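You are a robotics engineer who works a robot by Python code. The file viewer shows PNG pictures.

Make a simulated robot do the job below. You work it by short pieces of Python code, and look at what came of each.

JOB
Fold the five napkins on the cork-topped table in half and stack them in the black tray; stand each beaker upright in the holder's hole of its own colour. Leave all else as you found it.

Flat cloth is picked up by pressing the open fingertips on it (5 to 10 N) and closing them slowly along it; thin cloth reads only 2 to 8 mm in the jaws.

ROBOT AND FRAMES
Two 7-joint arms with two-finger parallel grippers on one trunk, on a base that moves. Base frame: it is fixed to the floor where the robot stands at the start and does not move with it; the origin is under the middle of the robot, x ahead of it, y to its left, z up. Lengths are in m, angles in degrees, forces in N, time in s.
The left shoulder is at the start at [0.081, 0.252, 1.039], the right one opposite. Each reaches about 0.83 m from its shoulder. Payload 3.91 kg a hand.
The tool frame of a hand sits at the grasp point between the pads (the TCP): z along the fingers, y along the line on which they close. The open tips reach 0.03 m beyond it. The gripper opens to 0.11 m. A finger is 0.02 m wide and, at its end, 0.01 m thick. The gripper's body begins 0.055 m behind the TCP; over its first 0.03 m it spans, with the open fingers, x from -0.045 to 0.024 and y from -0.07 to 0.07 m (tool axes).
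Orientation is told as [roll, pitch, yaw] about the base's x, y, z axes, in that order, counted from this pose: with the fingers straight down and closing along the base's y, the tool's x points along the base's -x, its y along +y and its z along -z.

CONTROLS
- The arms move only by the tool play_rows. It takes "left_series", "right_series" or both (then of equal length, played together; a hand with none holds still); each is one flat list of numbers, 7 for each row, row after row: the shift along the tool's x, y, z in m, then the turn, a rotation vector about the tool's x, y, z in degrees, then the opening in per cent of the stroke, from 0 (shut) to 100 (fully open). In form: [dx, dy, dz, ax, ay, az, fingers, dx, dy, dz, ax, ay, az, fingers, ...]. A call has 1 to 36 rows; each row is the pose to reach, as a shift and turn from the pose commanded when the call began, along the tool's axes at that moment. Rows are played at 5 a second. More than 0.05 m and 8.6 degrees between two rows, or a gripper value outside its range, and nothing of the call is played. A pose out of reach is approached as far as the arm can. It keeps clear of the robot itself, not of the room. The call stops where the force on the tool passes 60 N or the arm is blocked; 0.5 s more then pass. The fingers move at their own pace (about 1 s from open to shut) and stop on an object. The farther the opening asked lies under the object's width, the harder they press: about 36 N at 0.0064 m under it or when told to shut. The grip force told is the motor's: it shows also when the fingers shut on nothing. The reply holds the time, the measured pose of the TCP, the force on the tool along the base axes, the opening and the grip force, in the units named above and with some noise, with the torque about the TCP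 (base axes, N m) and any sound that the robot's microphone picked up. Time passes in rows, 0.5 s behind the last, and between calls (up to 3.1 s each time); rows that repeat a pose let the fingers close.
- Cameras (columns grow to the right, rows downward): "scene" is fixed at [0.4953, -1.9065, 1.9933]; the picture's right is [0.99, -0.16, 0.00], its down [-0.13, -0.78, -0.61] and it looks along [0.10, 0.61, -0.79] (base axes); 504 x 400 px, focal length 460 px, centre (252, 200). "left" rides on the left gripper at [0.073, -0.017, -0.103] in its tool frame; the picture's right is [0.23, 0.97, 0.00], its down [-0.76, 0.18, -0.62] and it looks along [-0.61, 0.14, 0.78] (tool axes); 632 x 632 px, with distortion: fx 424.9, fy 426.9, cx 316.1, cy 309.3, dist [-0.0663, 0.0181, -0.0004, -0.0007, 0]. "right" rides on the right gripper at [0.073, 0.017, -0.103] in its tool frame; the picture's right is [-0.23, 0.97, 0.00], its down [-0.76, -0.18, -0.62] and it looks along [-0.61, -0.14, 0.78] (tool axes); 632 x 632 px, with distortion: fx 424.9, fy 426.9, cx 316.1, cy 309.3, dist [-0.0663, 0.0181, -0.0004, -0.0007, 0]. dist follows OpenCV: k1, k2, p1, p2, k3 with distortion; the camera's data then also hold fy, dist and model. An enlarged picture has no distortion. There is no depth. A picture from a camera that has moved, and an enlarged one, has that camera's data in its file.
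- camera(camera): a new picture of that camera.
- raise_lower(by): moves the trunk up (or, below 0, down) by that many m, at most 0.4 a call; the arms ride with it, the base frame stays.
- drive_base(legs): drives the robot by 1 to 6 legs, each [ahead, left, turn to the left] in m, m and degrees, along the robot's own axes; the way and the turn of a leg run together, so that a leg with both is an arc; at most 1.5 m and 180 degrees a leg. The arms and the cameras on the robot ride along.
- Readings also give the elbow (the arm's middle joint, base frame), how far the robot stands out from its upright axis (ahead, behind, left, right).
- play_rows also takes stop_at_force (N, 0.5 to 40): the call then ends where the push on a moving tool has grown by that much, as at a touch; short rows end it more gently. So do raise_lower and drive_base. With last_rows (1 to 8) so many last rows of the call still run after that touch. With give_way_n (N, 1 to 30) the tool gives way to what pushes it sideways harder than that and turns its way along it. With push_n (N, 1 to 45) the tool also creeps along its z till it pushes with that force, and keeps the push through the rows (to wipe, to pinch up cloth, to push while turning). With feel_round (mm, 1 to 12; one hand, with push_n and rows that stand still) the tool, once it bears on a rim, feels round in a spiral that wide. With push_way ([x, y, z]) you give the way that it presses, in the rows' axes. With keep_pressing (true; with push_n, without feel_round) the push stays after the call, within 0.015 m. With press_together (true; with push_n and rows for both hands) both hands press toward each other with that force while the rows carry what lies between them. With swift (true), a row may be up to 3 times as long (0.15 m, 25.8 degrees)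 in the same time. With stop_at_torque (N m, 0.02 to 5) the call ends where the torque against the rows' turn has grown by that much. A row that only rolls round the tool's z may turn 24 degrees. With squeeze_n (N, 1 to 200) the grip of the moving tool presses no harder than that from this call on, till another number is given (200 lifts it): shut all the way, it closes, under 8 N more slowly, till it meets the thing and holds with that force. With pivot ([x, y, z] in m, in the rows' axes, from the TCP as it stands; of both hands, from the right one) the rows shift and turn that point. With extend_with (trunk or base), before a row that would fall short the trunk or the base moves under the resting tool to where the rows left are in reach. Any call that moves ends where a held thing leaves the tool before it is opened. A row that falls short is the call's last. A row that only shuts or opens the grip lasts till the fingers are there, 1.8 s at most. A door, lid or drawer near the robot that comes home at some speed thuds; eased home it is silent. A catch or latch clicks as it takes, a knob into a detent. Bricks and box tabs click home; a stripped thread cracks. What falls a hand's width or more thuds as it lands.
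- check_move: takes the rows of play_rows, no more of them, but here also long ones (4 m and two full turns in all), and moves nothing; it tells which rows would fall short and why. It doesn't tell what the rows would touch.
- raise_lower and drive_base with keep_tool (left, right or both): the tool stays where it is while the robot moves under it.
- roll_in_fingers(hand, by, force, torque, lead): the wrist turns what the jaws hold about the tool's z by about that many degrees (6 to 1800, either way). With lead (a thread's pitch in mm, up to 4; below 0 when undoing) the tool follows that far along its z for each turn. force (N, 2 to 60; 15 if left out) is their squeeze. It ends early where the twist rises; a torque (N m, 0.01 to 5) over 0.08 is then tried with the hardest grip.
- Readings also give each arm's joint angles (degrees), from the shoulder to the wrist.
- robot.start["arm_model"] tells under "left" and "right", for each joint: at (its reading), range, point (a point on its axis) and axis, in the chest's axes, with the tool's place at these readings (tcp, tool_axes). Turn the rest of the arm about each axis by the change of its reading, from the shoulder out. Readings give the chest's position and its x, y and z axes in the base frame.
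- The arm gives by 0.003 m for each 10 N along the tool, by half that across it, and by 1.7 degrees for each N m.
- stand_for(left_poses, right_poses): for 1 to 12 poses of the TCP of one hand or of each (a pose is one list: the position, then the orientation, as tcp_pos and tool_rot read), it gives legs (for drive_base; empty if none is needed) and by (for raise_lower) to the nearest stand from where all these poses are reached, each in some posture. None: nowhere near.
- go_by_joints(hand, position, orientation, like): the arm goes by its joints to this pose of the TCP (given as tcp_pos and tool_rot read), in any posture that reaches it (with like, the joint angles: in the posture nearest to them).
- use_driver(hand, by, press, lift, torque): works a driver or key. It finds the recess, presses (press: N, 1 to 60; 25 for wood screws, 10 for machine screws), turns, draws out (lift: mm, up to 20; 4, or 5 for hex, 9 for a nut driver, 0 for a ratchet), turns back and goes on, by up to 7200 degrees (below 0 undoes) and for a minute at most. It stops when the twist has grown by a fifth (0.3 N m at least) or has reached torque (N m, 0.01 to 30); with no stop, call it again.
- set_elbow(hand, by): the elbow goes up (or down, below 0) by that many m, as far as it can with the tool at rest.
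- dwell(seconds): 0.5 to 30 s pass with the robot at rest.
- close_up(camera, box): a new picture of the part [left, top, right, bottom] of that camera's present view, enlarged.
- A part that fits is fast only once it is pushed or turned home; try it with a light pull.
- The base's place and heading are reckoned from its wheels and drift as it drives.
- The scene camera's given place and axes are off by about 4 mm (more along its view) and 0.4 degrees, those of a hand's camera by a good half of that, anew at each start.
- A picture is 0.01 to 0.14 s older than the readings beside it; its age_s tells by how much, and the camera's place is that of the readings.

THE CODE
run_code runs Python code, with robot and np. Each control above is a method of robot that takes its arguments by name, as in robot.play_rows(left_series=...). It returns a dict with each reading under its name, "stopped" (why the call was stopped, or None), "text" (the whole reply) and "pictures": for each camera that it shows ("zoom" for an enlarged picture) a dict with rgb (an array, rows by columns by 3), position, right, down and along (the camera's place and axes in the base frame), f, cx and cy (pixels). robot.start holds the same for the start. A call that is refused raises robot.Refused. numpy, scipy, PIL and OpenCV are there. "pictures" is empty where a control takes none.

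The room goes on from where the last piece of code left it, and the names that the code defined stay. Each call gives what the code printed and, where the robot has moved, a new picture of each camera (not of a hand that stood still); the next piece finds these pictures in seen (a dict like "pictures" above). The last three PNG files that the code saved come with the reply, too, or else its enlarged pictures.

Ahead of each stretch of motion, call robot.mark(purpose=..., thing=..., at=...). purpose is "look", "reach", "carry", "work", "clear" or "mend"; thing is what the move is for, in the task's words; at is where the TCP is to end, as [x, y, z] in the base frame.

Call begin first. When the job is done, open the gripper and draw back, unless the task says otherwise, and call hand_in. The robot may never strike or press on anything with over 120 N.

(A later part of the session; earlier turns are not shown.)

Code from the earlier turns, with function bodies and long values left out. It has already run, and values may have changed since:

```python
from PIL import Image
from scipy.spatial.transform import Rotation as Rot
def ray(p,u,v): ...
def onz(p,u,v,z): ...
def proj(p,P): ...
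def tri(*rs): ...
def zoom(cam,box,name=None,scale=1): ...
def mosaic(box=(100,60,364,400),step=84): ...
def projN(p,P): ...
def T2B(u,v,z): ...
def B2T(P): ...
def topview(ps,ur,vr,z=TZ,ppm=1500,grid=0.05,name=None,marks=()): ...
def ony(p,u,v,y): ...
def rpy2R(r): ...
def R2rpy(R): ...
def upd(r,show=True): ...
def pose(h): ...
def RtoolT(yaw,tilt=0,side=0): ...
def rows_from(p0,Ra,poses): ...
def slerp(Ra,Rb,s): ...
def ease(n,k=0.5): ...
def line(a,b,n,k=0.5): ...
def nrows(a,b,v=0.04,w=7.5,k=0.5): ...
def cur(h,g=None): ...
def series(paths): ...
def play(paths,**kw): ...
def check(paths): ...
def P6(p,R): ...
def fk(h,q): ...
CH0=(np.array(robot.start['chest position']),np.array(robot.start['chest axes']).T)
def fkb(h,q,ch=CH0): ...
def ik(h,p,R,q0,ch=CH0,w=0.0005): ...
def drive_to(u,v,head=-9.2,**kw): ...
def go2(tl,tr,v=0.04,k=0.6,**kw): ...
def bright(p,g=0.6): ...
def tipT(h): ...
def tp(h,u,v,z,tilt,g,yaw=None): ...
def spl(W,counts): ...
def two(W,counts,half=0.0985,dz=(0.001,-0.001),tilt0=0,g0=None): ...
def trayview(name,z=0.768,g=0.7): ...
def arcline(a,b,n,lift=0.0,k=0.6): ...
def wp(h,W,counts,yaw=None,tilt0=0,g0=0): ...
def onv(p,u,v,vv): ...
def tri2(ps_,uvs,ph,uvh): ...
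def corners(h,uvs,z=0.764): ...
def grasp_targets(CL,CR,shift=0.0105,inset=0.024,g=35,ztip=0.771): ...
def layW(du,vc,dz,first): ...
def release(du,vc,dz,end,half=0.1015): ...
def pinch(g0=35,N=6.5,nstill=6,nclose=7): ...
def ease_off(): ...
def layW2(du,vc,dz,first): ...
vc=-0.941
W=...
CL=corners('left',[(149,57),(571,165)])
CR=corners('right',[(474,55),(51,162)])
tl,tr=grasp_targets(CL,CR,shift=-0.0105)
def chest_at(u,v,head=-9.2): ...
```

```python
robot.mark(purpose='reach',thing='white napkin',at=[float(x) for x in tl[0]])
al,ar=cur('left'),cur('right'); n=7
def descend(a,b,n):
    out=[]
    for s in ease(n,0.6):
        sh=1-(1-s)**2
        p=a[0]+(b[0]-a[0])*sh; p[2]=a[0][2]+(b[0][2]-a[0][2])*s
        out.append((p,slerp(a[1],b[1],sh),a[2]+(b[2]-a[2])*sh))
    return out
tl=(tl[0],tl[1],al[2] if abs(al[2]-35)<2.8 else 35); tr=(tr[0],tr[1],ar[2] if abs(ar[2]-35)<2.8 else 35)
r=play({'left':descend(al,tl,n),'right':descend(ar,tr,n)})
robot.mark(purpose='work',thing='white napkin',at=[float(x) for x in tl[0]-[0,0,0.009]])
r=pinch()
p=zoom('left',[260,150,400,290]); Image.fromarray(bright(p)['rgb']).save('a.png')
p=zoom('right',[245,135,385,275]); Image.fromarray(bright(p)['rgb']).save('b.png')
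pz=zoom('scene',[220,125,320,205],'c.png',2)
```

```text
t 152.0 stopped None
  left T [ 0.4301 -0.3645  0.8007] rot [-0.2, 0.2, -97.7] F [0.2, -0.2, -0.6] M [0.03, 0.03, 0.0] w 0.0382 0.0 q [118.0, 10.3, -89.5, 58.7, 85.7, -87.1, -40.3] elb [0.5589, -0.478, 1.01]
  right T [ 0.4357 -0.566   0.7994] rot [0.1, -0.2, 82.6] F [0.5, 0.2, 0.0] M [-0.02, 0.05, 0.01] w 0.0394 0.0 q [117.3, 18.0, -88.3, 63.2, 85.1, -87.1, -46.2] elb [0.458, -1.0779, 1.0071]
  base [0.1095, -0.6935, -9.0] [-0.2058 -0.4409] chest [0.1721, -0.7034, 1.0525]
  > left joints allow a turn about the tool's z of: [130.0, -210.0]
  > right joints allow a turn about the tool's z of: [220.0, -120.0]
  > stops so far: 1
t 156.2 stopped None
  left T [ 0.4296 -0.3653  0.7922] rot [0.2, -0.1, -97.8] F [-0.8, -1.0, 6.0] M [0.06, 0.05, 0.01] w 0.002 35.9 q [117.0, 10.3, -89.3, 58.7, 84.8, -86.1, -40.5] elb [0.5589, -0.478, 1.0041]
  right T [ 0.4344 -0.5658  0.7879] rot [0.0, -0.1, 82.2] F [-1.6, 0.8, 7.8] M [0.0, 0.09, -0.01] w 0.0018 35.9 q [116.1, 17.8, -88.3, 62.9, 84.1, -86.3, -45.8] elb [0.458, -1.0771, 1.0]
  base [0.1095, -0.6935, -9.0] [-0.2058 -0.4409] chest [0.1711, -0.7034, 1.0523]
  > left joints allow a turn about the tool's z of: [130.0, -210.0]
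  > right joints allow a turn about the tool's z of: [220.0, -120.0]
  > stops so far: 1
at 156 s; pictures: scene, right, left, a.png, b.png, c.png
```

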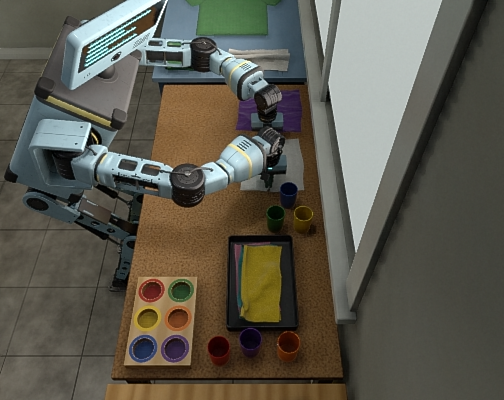

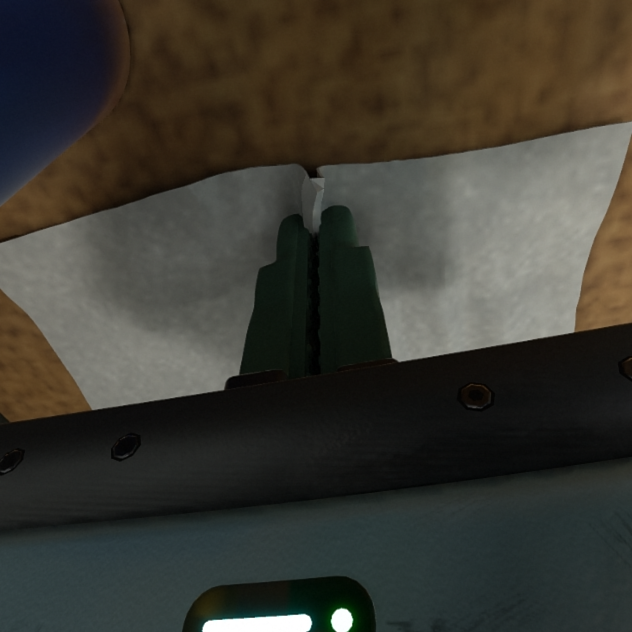

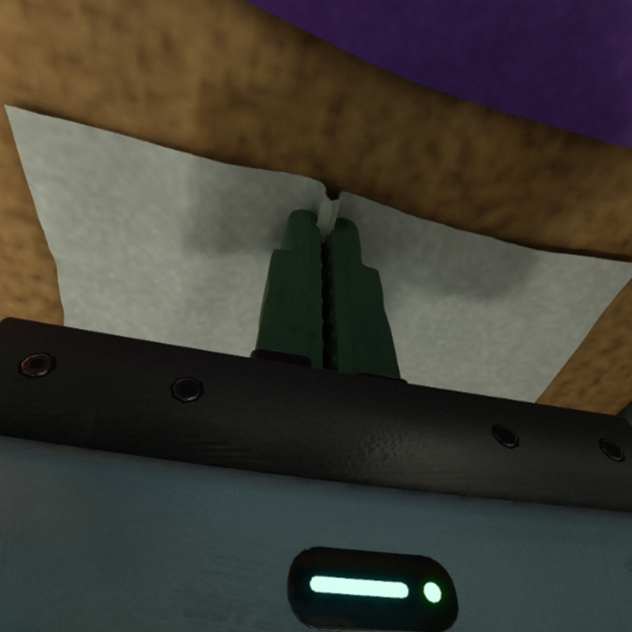

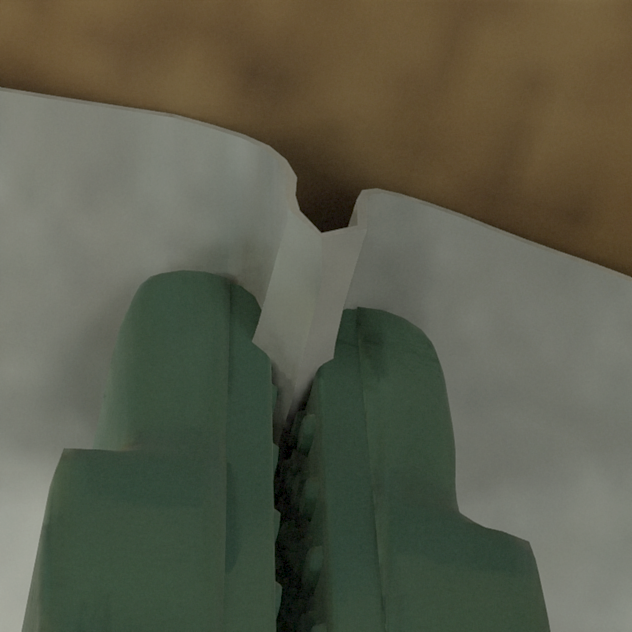

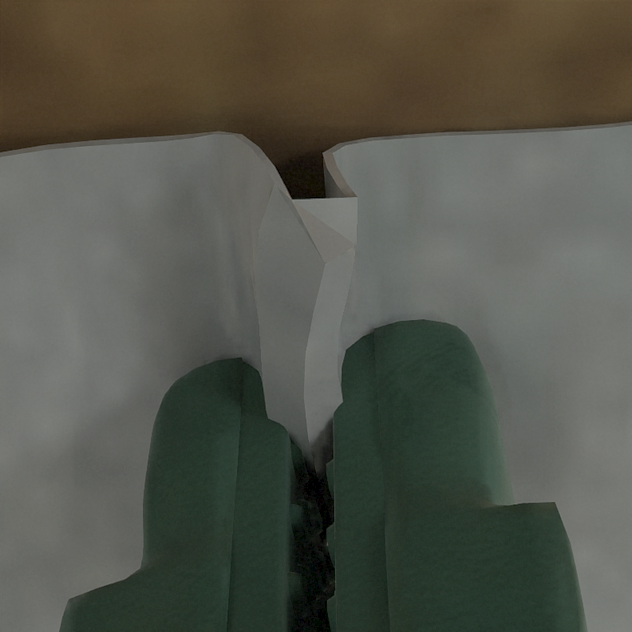

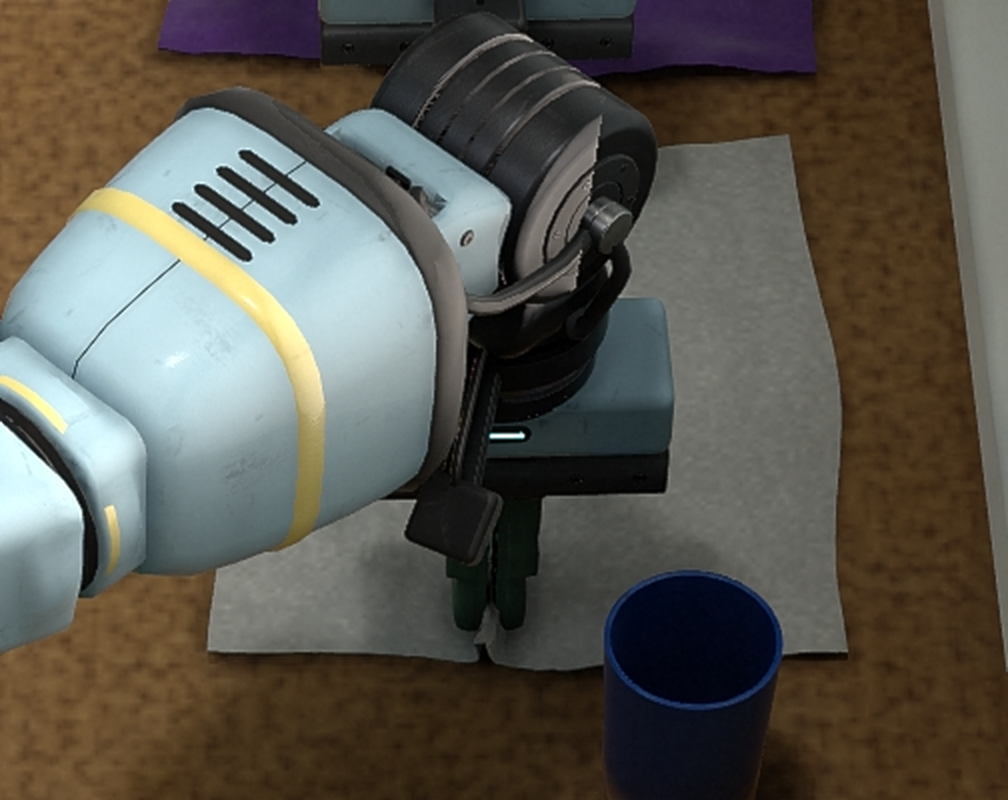

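```python
corners('left',[(4,104)]); corners('right',[(632,122)])
for uv in [(208,651),(789,135),(848,652)]: print(B2T(onz(pz,uv[0]/2,uv[1]/2,0.763))+[0.006,-0.017,0])
robot.mark(purpose='work',thing='white napkin',at=[float(x) for x in T2B(0.25,-0.385,0.975)])
W=[[0.431,-0.4655,0.82,0,0],[0.41,-0.468,0.89,0,0],[0.34,-0.478,0.935,0,0],[0.25,-0.485,0.945,0,0]]
r=play(two(W,[5,4,4,5],half=0.1005,g0=0))
if min(r['left_grip_width'],r['right_grip_width'])>0.001 and r['stopped'] is None:
    robot.mark(purpose='carry',thing='white napkin',at=[float(x) for x in T2B(0.268,-0.83,0.975)])
    r=drive_to(-0.188,-0.888)
S16={h:robot.camera(camera=h)['pictures'][h] for h in('left','right')}
topview([bright(S16['left'])],(0.0,0.6),(-1.12,-0.68),z=0.792,ppm=1600,name='a.png')
topview([bright(S16['right'])],(0.0,0.6),(-1.12,-0.68),z=0.792,ppm=1600,name='b.png');
```

```text
left [[0.3294286469060098, -0.3413313964375179]] mid [ 0.3294 -0.3413] len 0.0
right [[0.3379656915137298, -0.5895055614855735]] mid [ 0.338  -0.5895] len 0.0
[ 0.3366 -0.5918  0.763 ]
[ 0.5529 -0.3404  0.763 ]
[ 0.5572 -0.5926  0.763 ]
t 160.3 stopped None
  left T [ 0.2507 -0.3843  0.9729] rot [-0.3, 0.2, -98.8] F [0.3, 0.0, -0.7] M [0.0, 0.05, 0.01] w 0.002 35.7 q [134.5, 22.2, -82.1, 103.5, 103.2, -99.3, -6.7] elb [0.551, -0.4079, 1.108]
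  right T [ 0.2513 -0.5868  0.9704] rot [0.0, -0.1, 81.0] F [0.0, 0.1, -0.2] M [-0.01, -0.01, 0.01] w 0.0018 35.8 q [134.1, 38.0, -81.9, 112.1, 103.6, -100.2, -14.0] elb [0.3931, -1.1769, 1.0982]
  base [0.1095, -0.6935, -9.0] [-0.2058 -0.4409] chest [0.1718, -0.7035, 1.0532]
  > left joints allow a turn about the tool's z of: [160.0, -190.0]
  > right joints allow a turn about the tool's z of: [190.0, -160.0]
  > stops so far: 1
leg [0.016979861821954878, -0.4471619041094923, -0.1999999999999993]
t 164.8 stopped None
  left T [ 0.2689 -0.8334  0.9729] rot [-0.3, 0.2, -99.0] F [0.0, -0.2, -0.9] M [0.03, 0.01, 0.0] w 0.002 36.2 q [134.5, 22.1, -82.1, 103.4, 103.2, -99.4, -6.8] elb [0.4979, -0.8551, 1.108]
  right T [ 0.2689 -1.0355  0.9701] rot [0.0, -0.1, 80.9] F [0.3, 0.2, -0.2] M [-0.02, 0.03, 0.01] w 0.0018 36.0 q [134.1, 38.0, -81.9, 112.0, 103.6, -100.2, -14.0] elb [0.338, -1.6219, 1.0979]
  base [0.0542, -1.1398, -8.9] [-0.189  -0.8903] chest [0.1179, -1.1482, 1.0531]
  > stops so far: 1
at 165 s; pictures: scene, right, left, a.png, b.png
```

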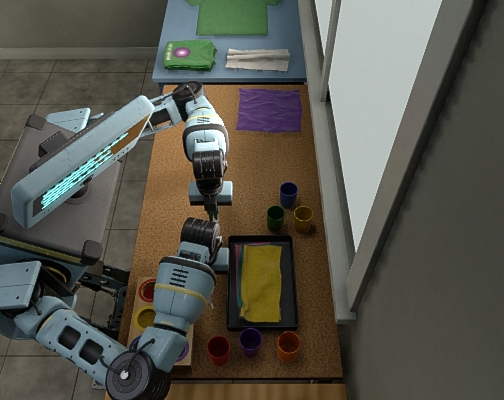

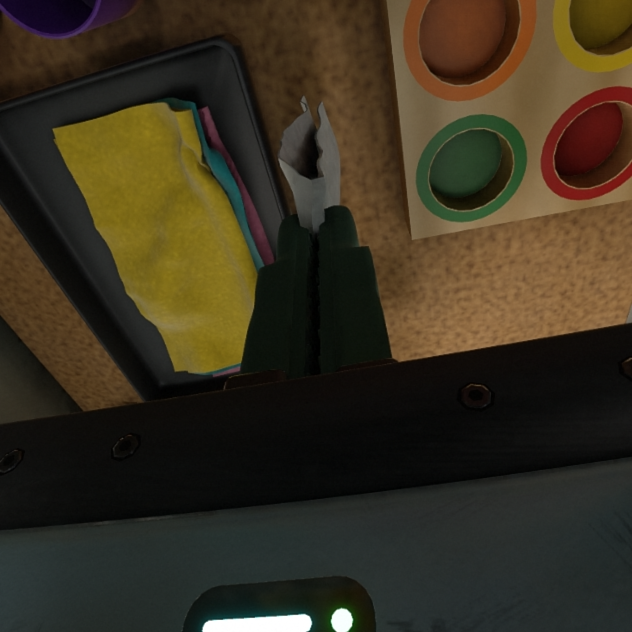

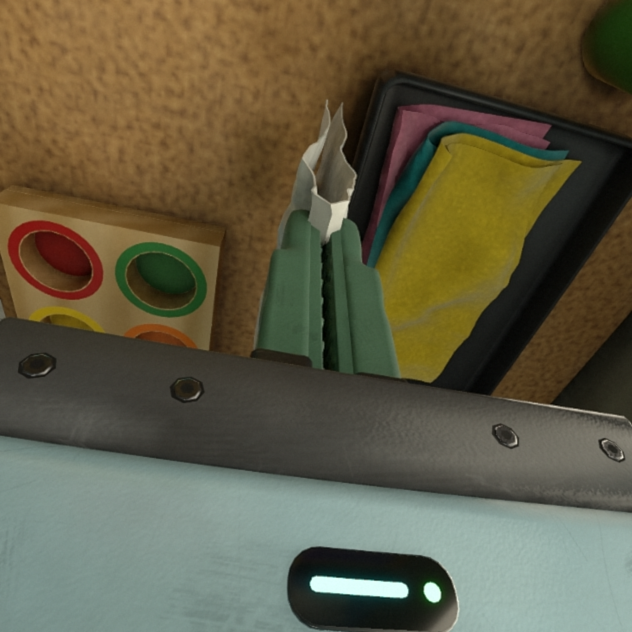

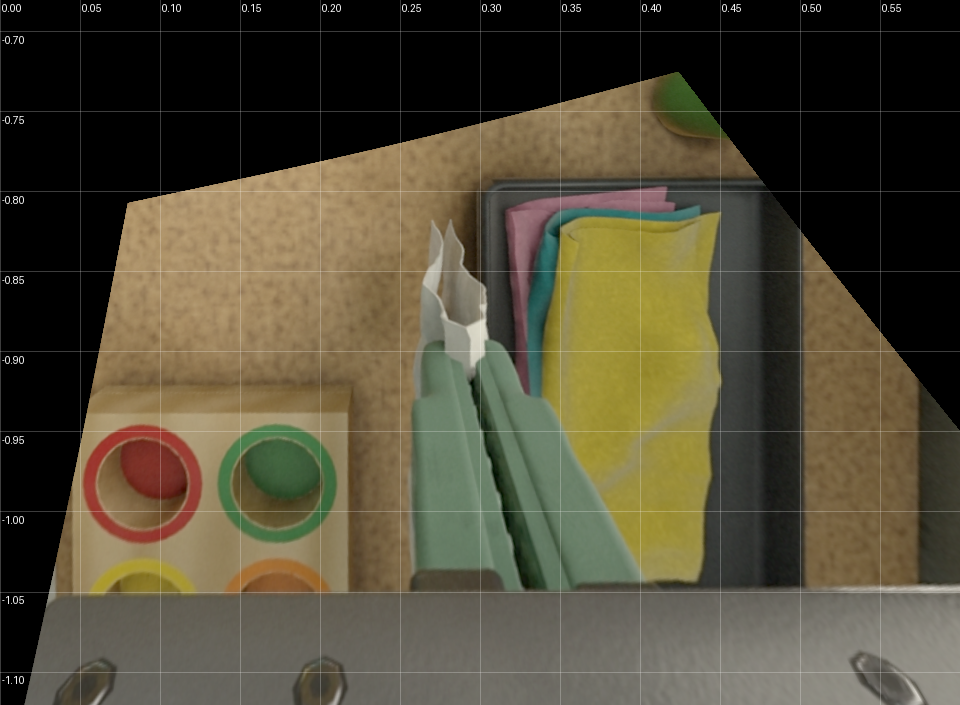

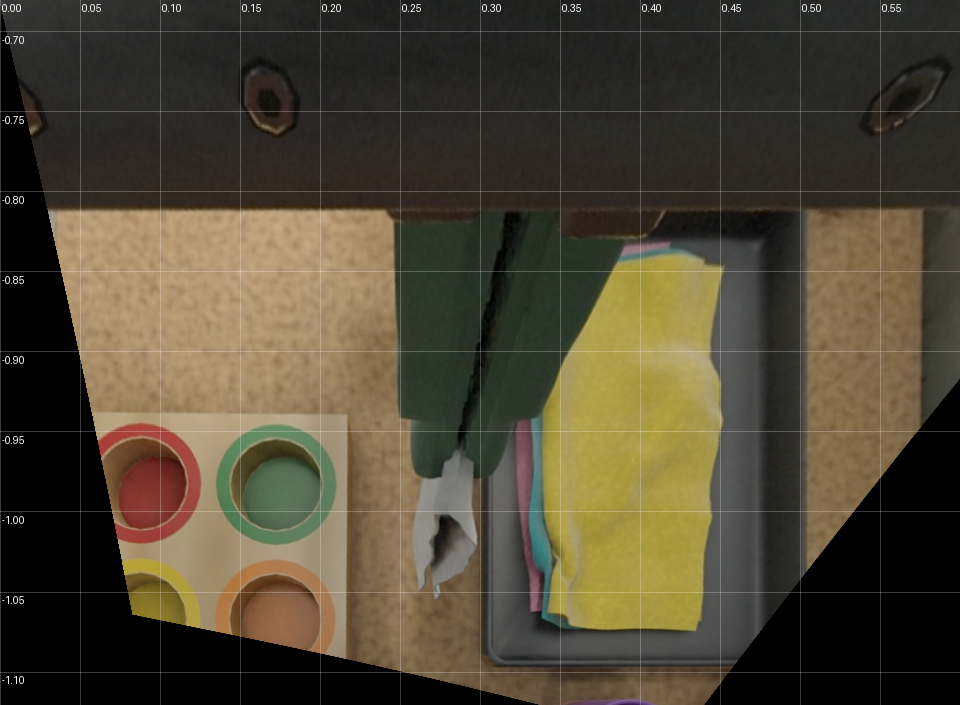

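```python
vc=-0.943
W=[[0.315,-0.940,0.936,0,0],[0.338,vc,0.917,0,0],[0.344,vc,0.903,-1,0],[0.359,vc,0.880,-3,0],[0.378,vc,0.855,-5,0],[0.400,vc,0.829,-7,0],[0.423,vc,0.806,-9,0],[0.442,vc,0.793,-11,0]]
PP=two(W,[3,3,3,3,2,2,2,3],half=0.101)
ext={h:PP[h]+[tp(h,0.462,vc+0.101*sg,0.83,-6,0)] for h,sg in(('left',1),('right',-1))}
c=robot.check_move(**series(ext)); print(c['text'])
if 'every row' in c['text']:
    robot.mark(purpose='carry',thing='white napkin',at=[float(x) for x in PP['left'][-1][0]])
    r=play(PP)
zz=zoom('scene',[200,225,320,345],'c.png',2);
```

```text
every row is in reach
t 169.7 stopped None
  left T [ 0.4479 -0.8425  0.8237] rot [-10.9, 0.1, -99.2] F [-0.2, -1.1, -0.6] M [0.05, -0.02, 0.0] w 0.002 36.4 q [119.9, -2.4, -88.6, 35.2, 93.3, -96.7, -52.2] elb [0.4941, -0.9982, 1.0219]
  right T [ 0.4472 -1.0445  0.8217] rot [10.8, -0.1, 81.0] F [0.3, 0.5, 0.1] M [0.02, -0.01, 0.01] w 0.0018 36.3 q [119.4, 16.5, -88.3, 53.3, 93.2, -96.8, -52.9] elb [0.4069, -1.5161, 1.02]
  base [0.0541, -1.1401, -8.9] [-0.189  -0.8906] chest [0.1177, -1.1489, 1.0531]
  > left joints allow a turn about the tool's z of: [120.0, -220.0]
  > right joints allow a turn about the tool's z of: [220.0, -110.0]
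  > stops so far: 1
at 170 s; pictures: scene, right, left, c.png
```

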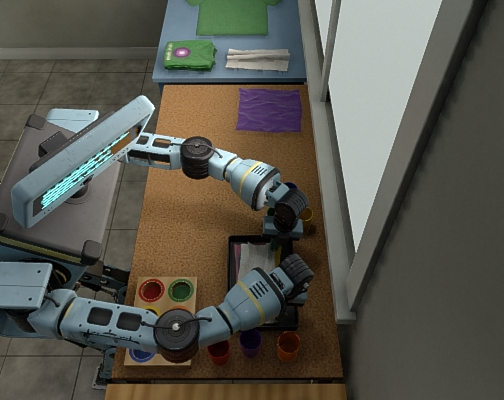

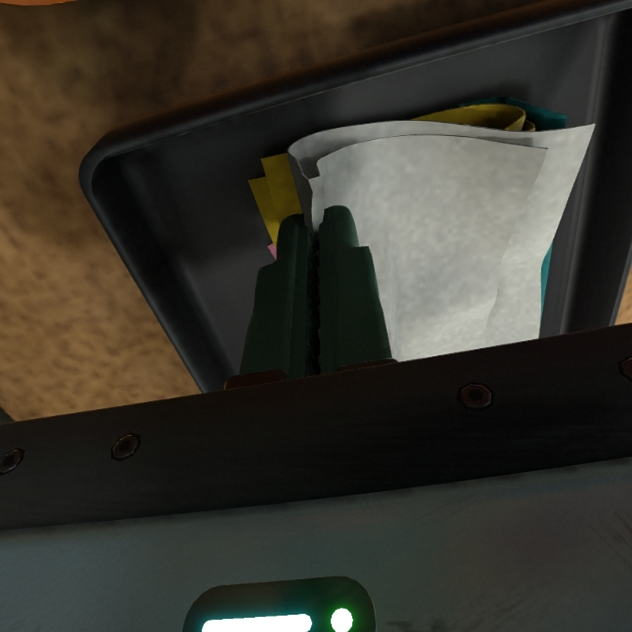

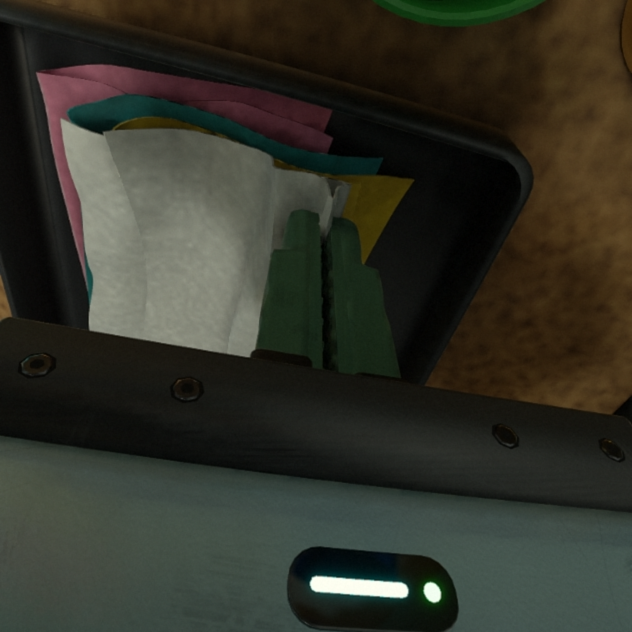

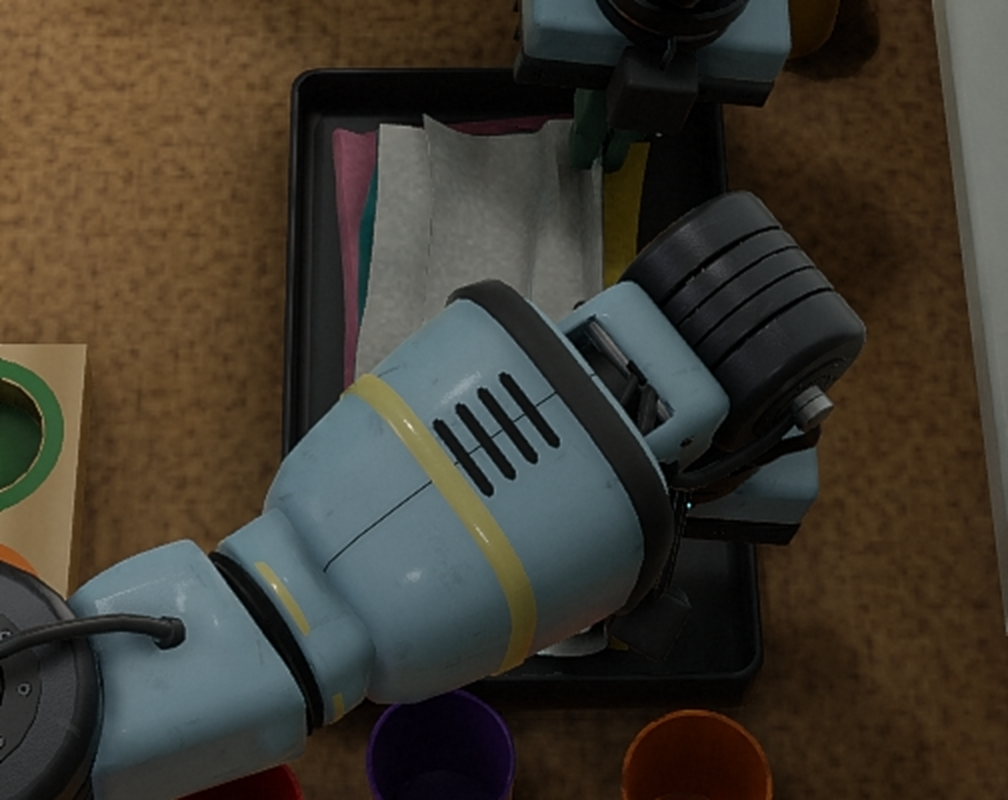

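```python
S17=seen
off=T2B(0.007,-0.015,0)-T2B(0,0,0)
print(tri2(zz,(379/2,124/2),S17['left'],(62,119)),tri2(zz,(424/2,113/2),S17['left'],(104,132)))
for z in(0.79,0.80): print(B2T(onz(S17['right'],595,124,z)),B2T(onz(S17['right'],547,149,z)))
p=zoom('left',[40,60,380,260]); Image.fromarray(bright(p)['rgb']).resize((1100,1100),Image.LANCZOS).save('a.png')
p=zoom('right',[260,60,620,260]); Image.fromarray(bright(p)['rgb']).resize((1100,1100),Image.LANCZOS).save('b.png')
```

```text
(array([ 0.3445, -0.8258,  0.7911]), [0.0004850830457736645, 0.00048508304577329247]) (array([ 0.365 , -0.8237,  0.7975]), [9.722146814023392e-05, 9.72214681402347e-05])
[ 0.3342 -1.0563  0.79  ] [ 0.3525 -1.0521  0.79  ]
[ 0.3427 -1.0608  0.8   ] [ 0.3596 -1.0569  0.8   ]
at 170 s; pictures: a.png, b.png
```

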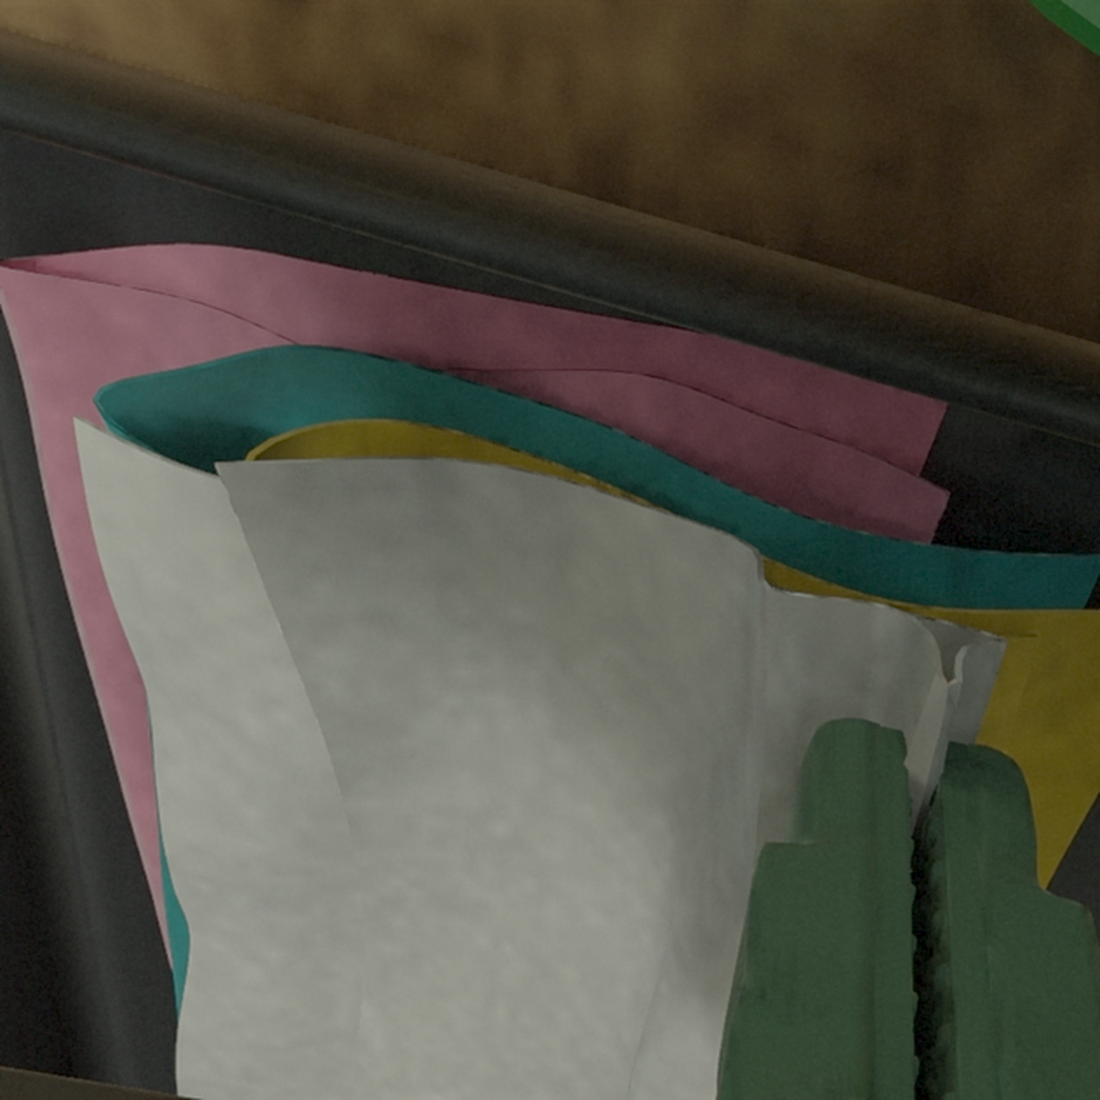

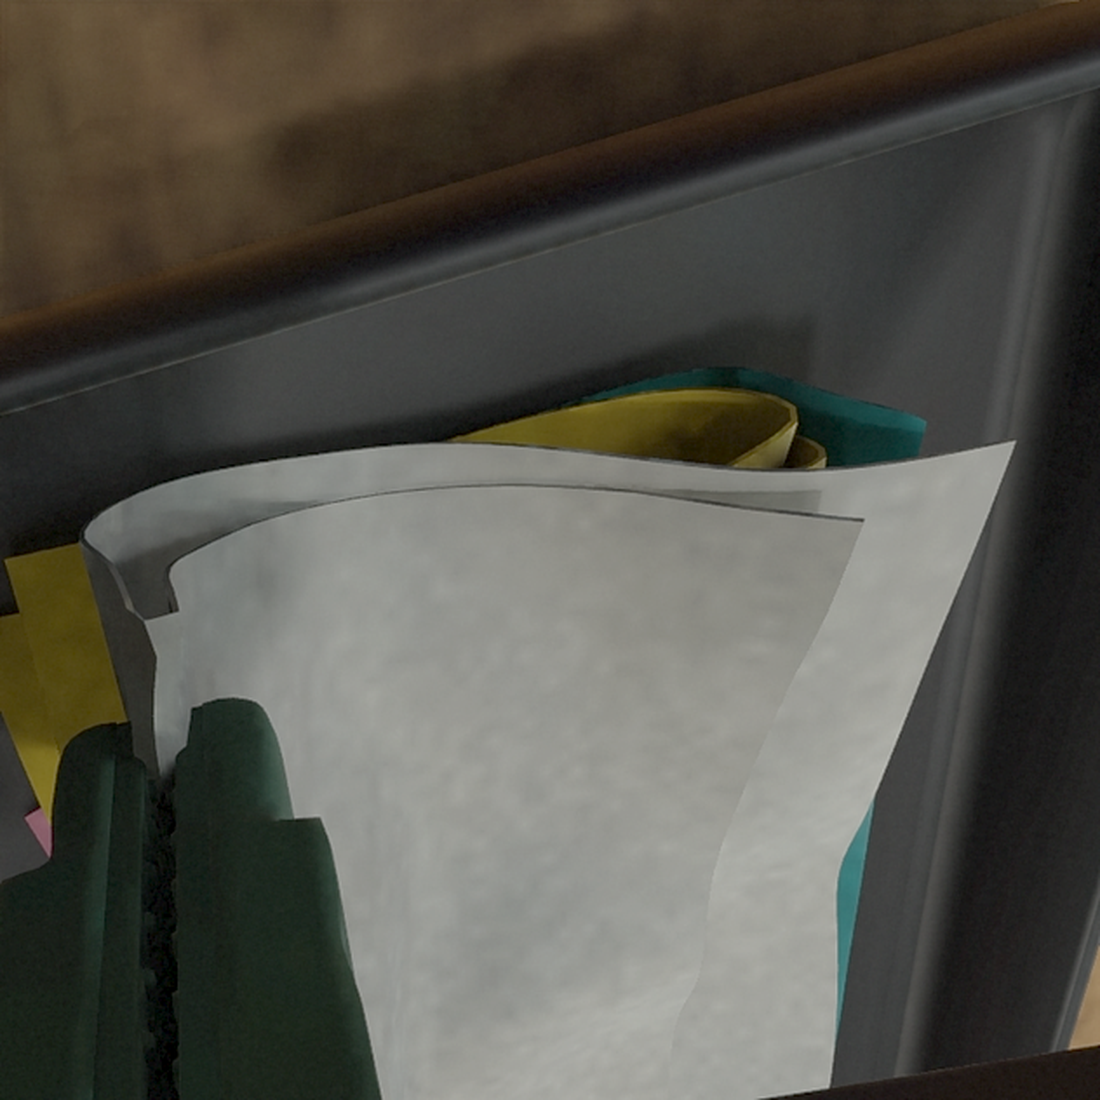

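```python
W=[[0.415,vc,0.822,-11,0],[0.378,vc,0.864,-12,0],[0.351,vc,0.895,-13,0],[0.353,vc,0.881,-13,0],[0.369,vc,0.859,-13,0],[0.391,vc,0.833,-13,0],[0.414,vc,0.809,-13,0],[0.436,vc,0.794,-13,0]]
PP=two(W,[3,3,4,3,2,2,2,3],half=0.101,tilt0=-11)
c=robot.check_move(**series(PP)); print(c['text'])
if 'every row' in c['text']:
    robot.mark(purpose='mend',thing='white napkin',at=[float(x) for x in PP['left'][-1][0]])
    r=play(PP)
zz=zoom('scene',[200,225,320,345],'c.png',2);
```

```text
every row is in reach
t 174.6 stopped None
  left T [ 0.4423 -0.8419  0.8242] rot [-12.9, -0.3, -99.0] F [-0.3, -1.2, -0.7] M [0.09, -0.04, -0.02] w 0.002 35.9 q [119.9, -2.2, -88.3, 35.3, 94.5, -98.2, -52.1] elb [0.4941, -0.9969, 1.021]
  right T [ 0.4435 -1.0437  0.8219] rot [13.1, 0.1, 80.6] F [0.2, 0.5, 0.1] M [0.0, -0.01, 0.01] w 0.0018 36.2 q [121.1, 15.6, -92.1, 51.7, 97.6, -97.0, -53.3] elb [0.41, -1.512, 1.026]
  base [0.0541, -1.1401, -8.9] [-0.189  -0.8906] chest [0.1181, -1.1489, 1.0517]
  > left joints allow a turn about the tool's z of: [120.0, -220.0]
  > right joints allow a turn about the tool's z of: [230.0, -110.0]
  > stops so far: 1
at 175 s; pictures: scene, right, left, c.png
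```

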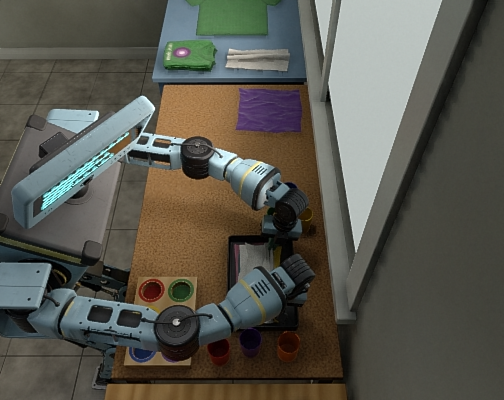

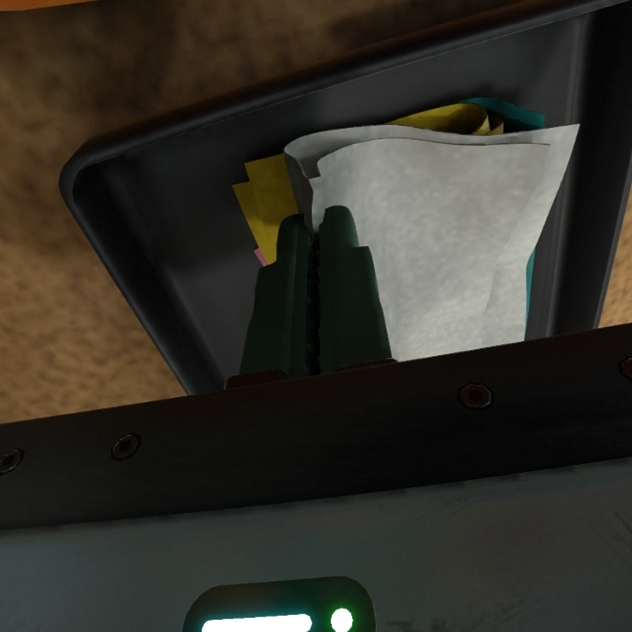

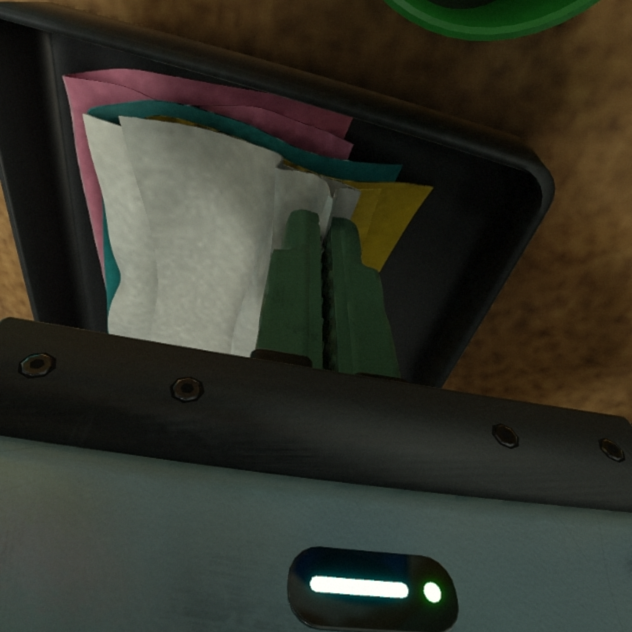

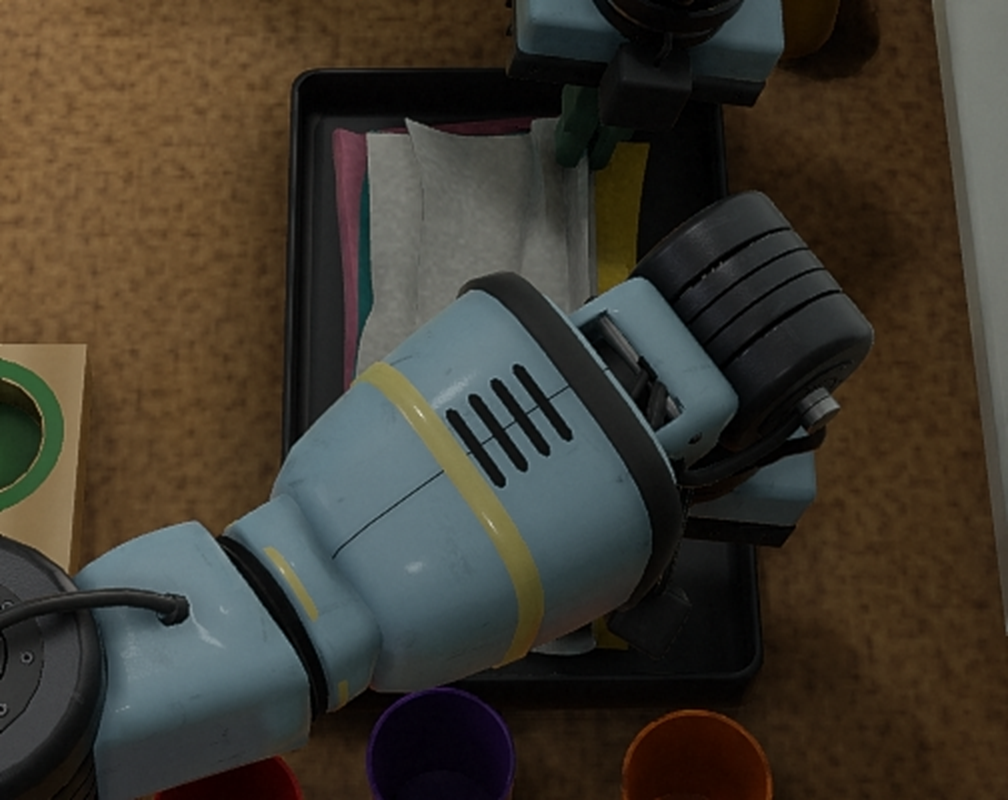

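```python
robot.mark(purpose='clear',thing='white napkin',at=[float(x) for x in T2B(0.435,-0.67,0.915)])
W=[[0.442,vc,0.794,-13,0],[0.447,vc,0.796,-12,14],[0.460,vc,0.812,-8,18],[0.462,-0.935,0.845,-3,26],[0.445,-0.87,0.882,0,33],[0.432,-0.77,0.885,0,35]]
PP=two(W,[2,3,3,3,4,5],half=0.101,tilt0=-13,g0=0)
c=robot.check_move(**series(PP)); print(c['text'])
if 'every row' in c['text']:
    r=play(PP)
    robot.mark(purpose='reach',thing='purple napkin',at=[float(x) for x in T2B(0.437,-0.085,0.915)])
    r=drive_to(-0.184,-0.305)
pt=trayview('c.png')
```

```text
every row is in reach
t 179.3 stopped None
  left T [ 0.4333 -0.6689  0.9166] rot [-0.2, 0.0, -99.4] F [-0.1, -0.5, -0.6] M [0.06, -0.01, -0.01] w 0.038 0.0 q [129.2, 31.9, -88.8, 74.0, 93.7, -95.6, -48.0] elb [0.4899, -0.801, 1.075]
  right T [ 0.4318 -0.8714  0.9143] rot [0.3, 0.1, 80.8] F [0.3, 0.1, -0.2] M [-0.02, 0.04, 0.01] w 0.0394 0.1 q [129.6, -2.6, -90.0, 49.2, 95.1, -94.1, -37.8] elb [0.4272, -1.407, 1.081]
  base [0.0541, -1.14, -8.9] [-0.1891 -0.8905] chest [0.1176, -1.149, 1.0553]
  > left joints allow a turn about the tool's z of: [120.0, -220.0]
  > right joints allow a turn about the tool's z of: [210.0, -130.0]
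  > stops so far: 1
leg [0.006593448745987024, 0.5854669173181805, -0.29999999999999893]
t 184.7 stopped None
  left T [ 0.4318 -0.0791  0.9164] rot [-0.2, 0.0, -99.2] F [-0.1, 0.0, -0.8] M [0.02, -0.01, 0.0] w 0.038 0.1 q [129.1, 31.8, -88.8, 74.1, 93.7, -95.6, -47.9] elb [0.5821, -0.22, 1.0752]
  right T [ 0.4311 -0.2813  0.9145] rot [0.2, 0.1, 81.1] F [0.3, 0.0, 0.0] M [0.0, 0.04, 0.01] w 0.0394 0.2 q [129.6, -2.5, -89.9, 49.5, 95.1, -94.1, -37.7] elb [0.521, -0.8271, 1.081]
  base [0.1472, -0.5612, -9.0] [-0.1897 -0.3042] chest [0.2109, -0.5682, 1.0553]
  > stops so far: 1
at 185 s; pictures: scene, right, left, c.png
```

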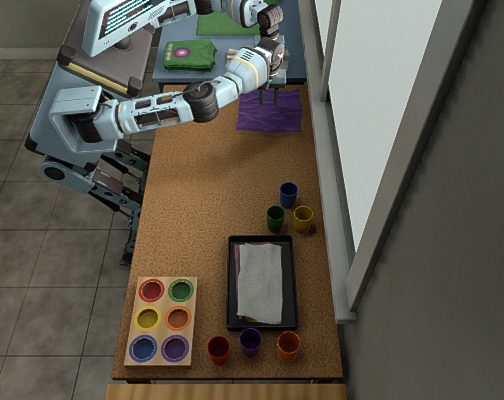

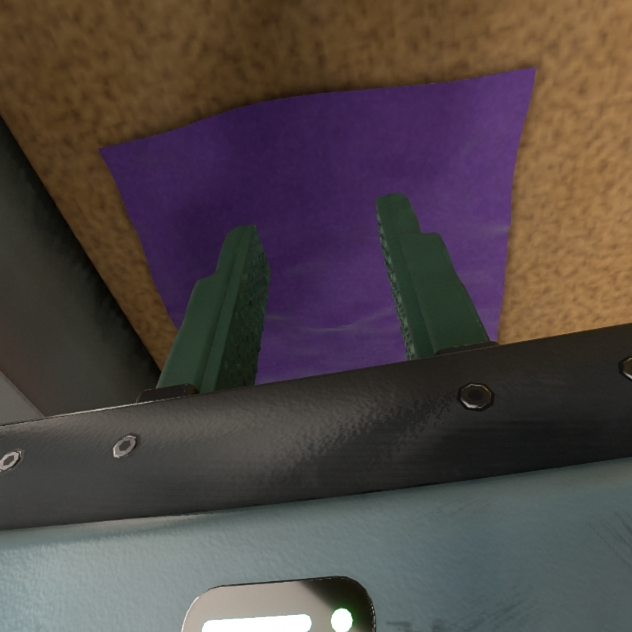

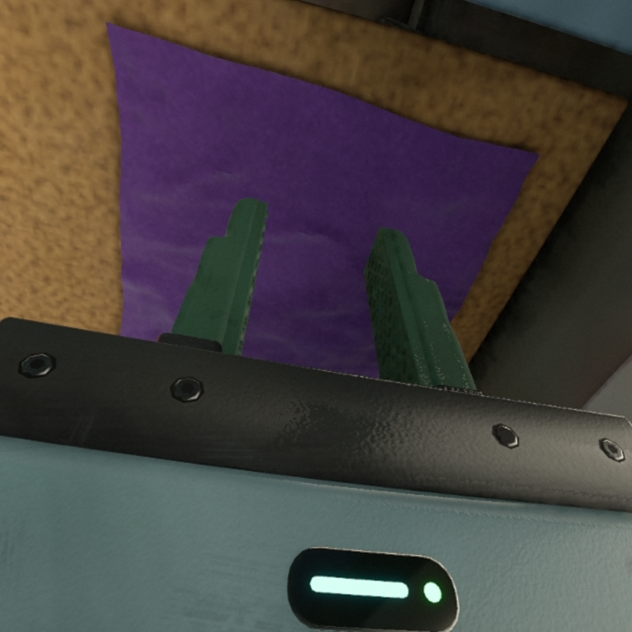

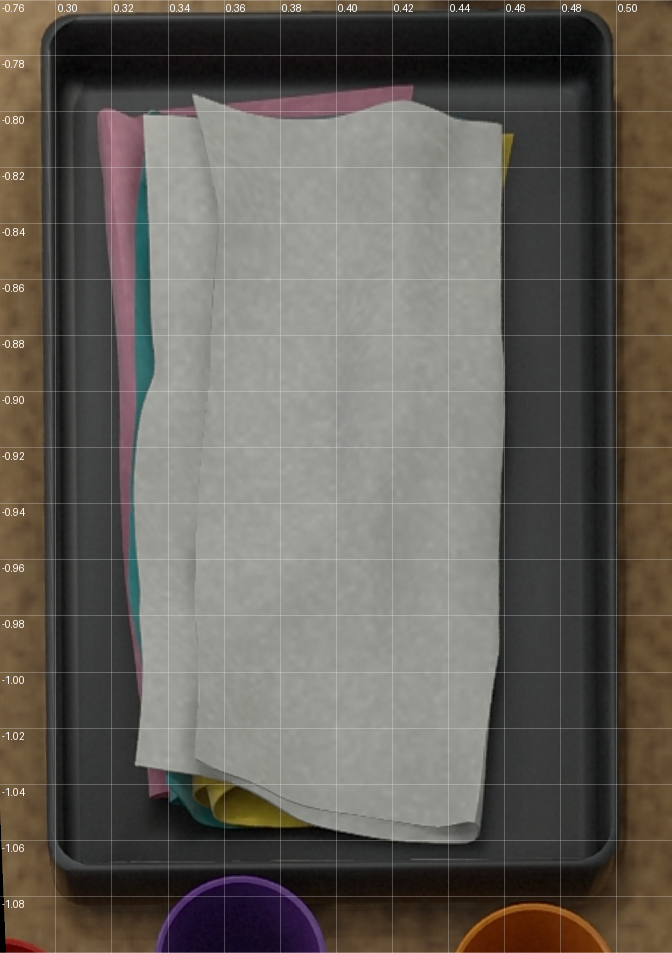

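```python
CL=corners('left',[(106,21),(540,155)]); CR=corners('right',[(535,68),(99,149)])
tl,tr=grasp_targets(CL,CR,shift=0.0105)
al,ar=cur('left'),cur('right'); n=7
tl=(tl[0],tl[1],al[2]); tr=(tr[0],tr[1],ar[2])
PP={'left':descend(al,tl,n),'right':descend(ar,tr,n)}
ext={h:PP[h]+[(PP[h][-1][0]-[0,0,0.014],)+PP[h][-1][1:]] for h in PP}
c=robot.check_move(**series(ext)); print(c['text'])
if 'every row' in c['text']:
    robot.mark(purpose='reach',thing='purple napkin',at=[float(x) for x in tl[0]])
    r=play(PP)
    robot.mark(purpose='work',thing='purple napkin',at=[float(x) for x in tl[0]-[0,0,0.009]])
    r=pinch()
p=zoom('left',[260,150,400,290]); Image.fromarray(bright(p)['rgb']).save('a.png')
p=zoom('right',[245,135,385,275]); Image.fromarray(bright(p)['rgb']).save('b.png')
pz=zoom('scene',[220,70,320,150],'c.png',2)
```

```text
left [[0.31300642409142493, -0.044741929779174426], [0.5656440236067889, -0.05582306003312634]] mid [ 0.4393 -0.0503] len 0.2528805016931722
right [[0.30931797572461556, -0.2924079731650879], [0.5598793810394421, -0.30532786367901016]] mid [ 0.4346 -0.2989] len 0.25089428332314095
yaw -1.0892773813553143 [ 0.4494 -0.0745  0.764 ] [ 0.4456 -0.2751  0.764 ]
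every row is in reach
t 186.5 stopped None
  left T [ 0.4491 -0.0756  0.801 ] rot [-0.2, -0.1, -100.2] F [-0.1, -0.2, -0.5] M [0.03, -0.02, 0.0] w 0.038 0.0 q [118.8, 29.7, -91.7, 68.3, 88.0, -85.0, -52.7] elb [0.5871, -0.2319, 1.02]
  right T [ 0.4456 -0.2757  0.7982] rot [-0.1, 0.0, 79.7] F [0.2, -0.2, 0.0] M [0.03, 0.03, 0.0] w 0.0394 0.1 q [118.4, -6.7, -92.3, 40.6, 88.1, -85.1, -41.0] elb [0.521, -0.8029, 1.0149]
  base [0.1472, -0.5615, -9.0] [-0.1896 -0.3045] chest [0.2107, -0.5695, 1.0552]
  > left joints allow a turn about the tool's z of: [120.0, -220.0]
  > right joints allow a turn about the tool's z of: [210.0, -130.0]
  > stops so far: 1
t 189.6 stopped None
  left T [ 0.4496 -0.0761  0.7917] rot [0.4, 0.2, -100.2] F [-0.6, -0.5, 5.7] M [0.03, 0.0, 0.01] w 0.002 35.6 q [117.8, 29.5, -91.7, 68.1, 86.8, -84.0, -52.5] elb [0.5859, -0.2331, 1.014]
  right T [ 0.4447 -0.2755  0.7881] rot [-0.2, 0.0, 79.9] F [-0.9, -0.4, 6.7] M [0.01, 0.1, 0.01] w 0.0018 35.7 q [117.3, -7.1, -92.3, 39.9, 87.3, -84.3, -41.5] elb [0.5199, -0.8012, 1.0092]
  base [0.1472, -0.5616, -9.0] [-0.1896 -0.3046] chest [0.2097, -0.5695, 1.0552]
  > left joints allow a turn about the tool's z of: [120.0, -220.0]
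  > right joints allow a turn about the tool's z of: [210.0, -130.0]
  > stops so far: 1
at 190 s; pictures: scene, right, left, a.png, b.png, c.png
```

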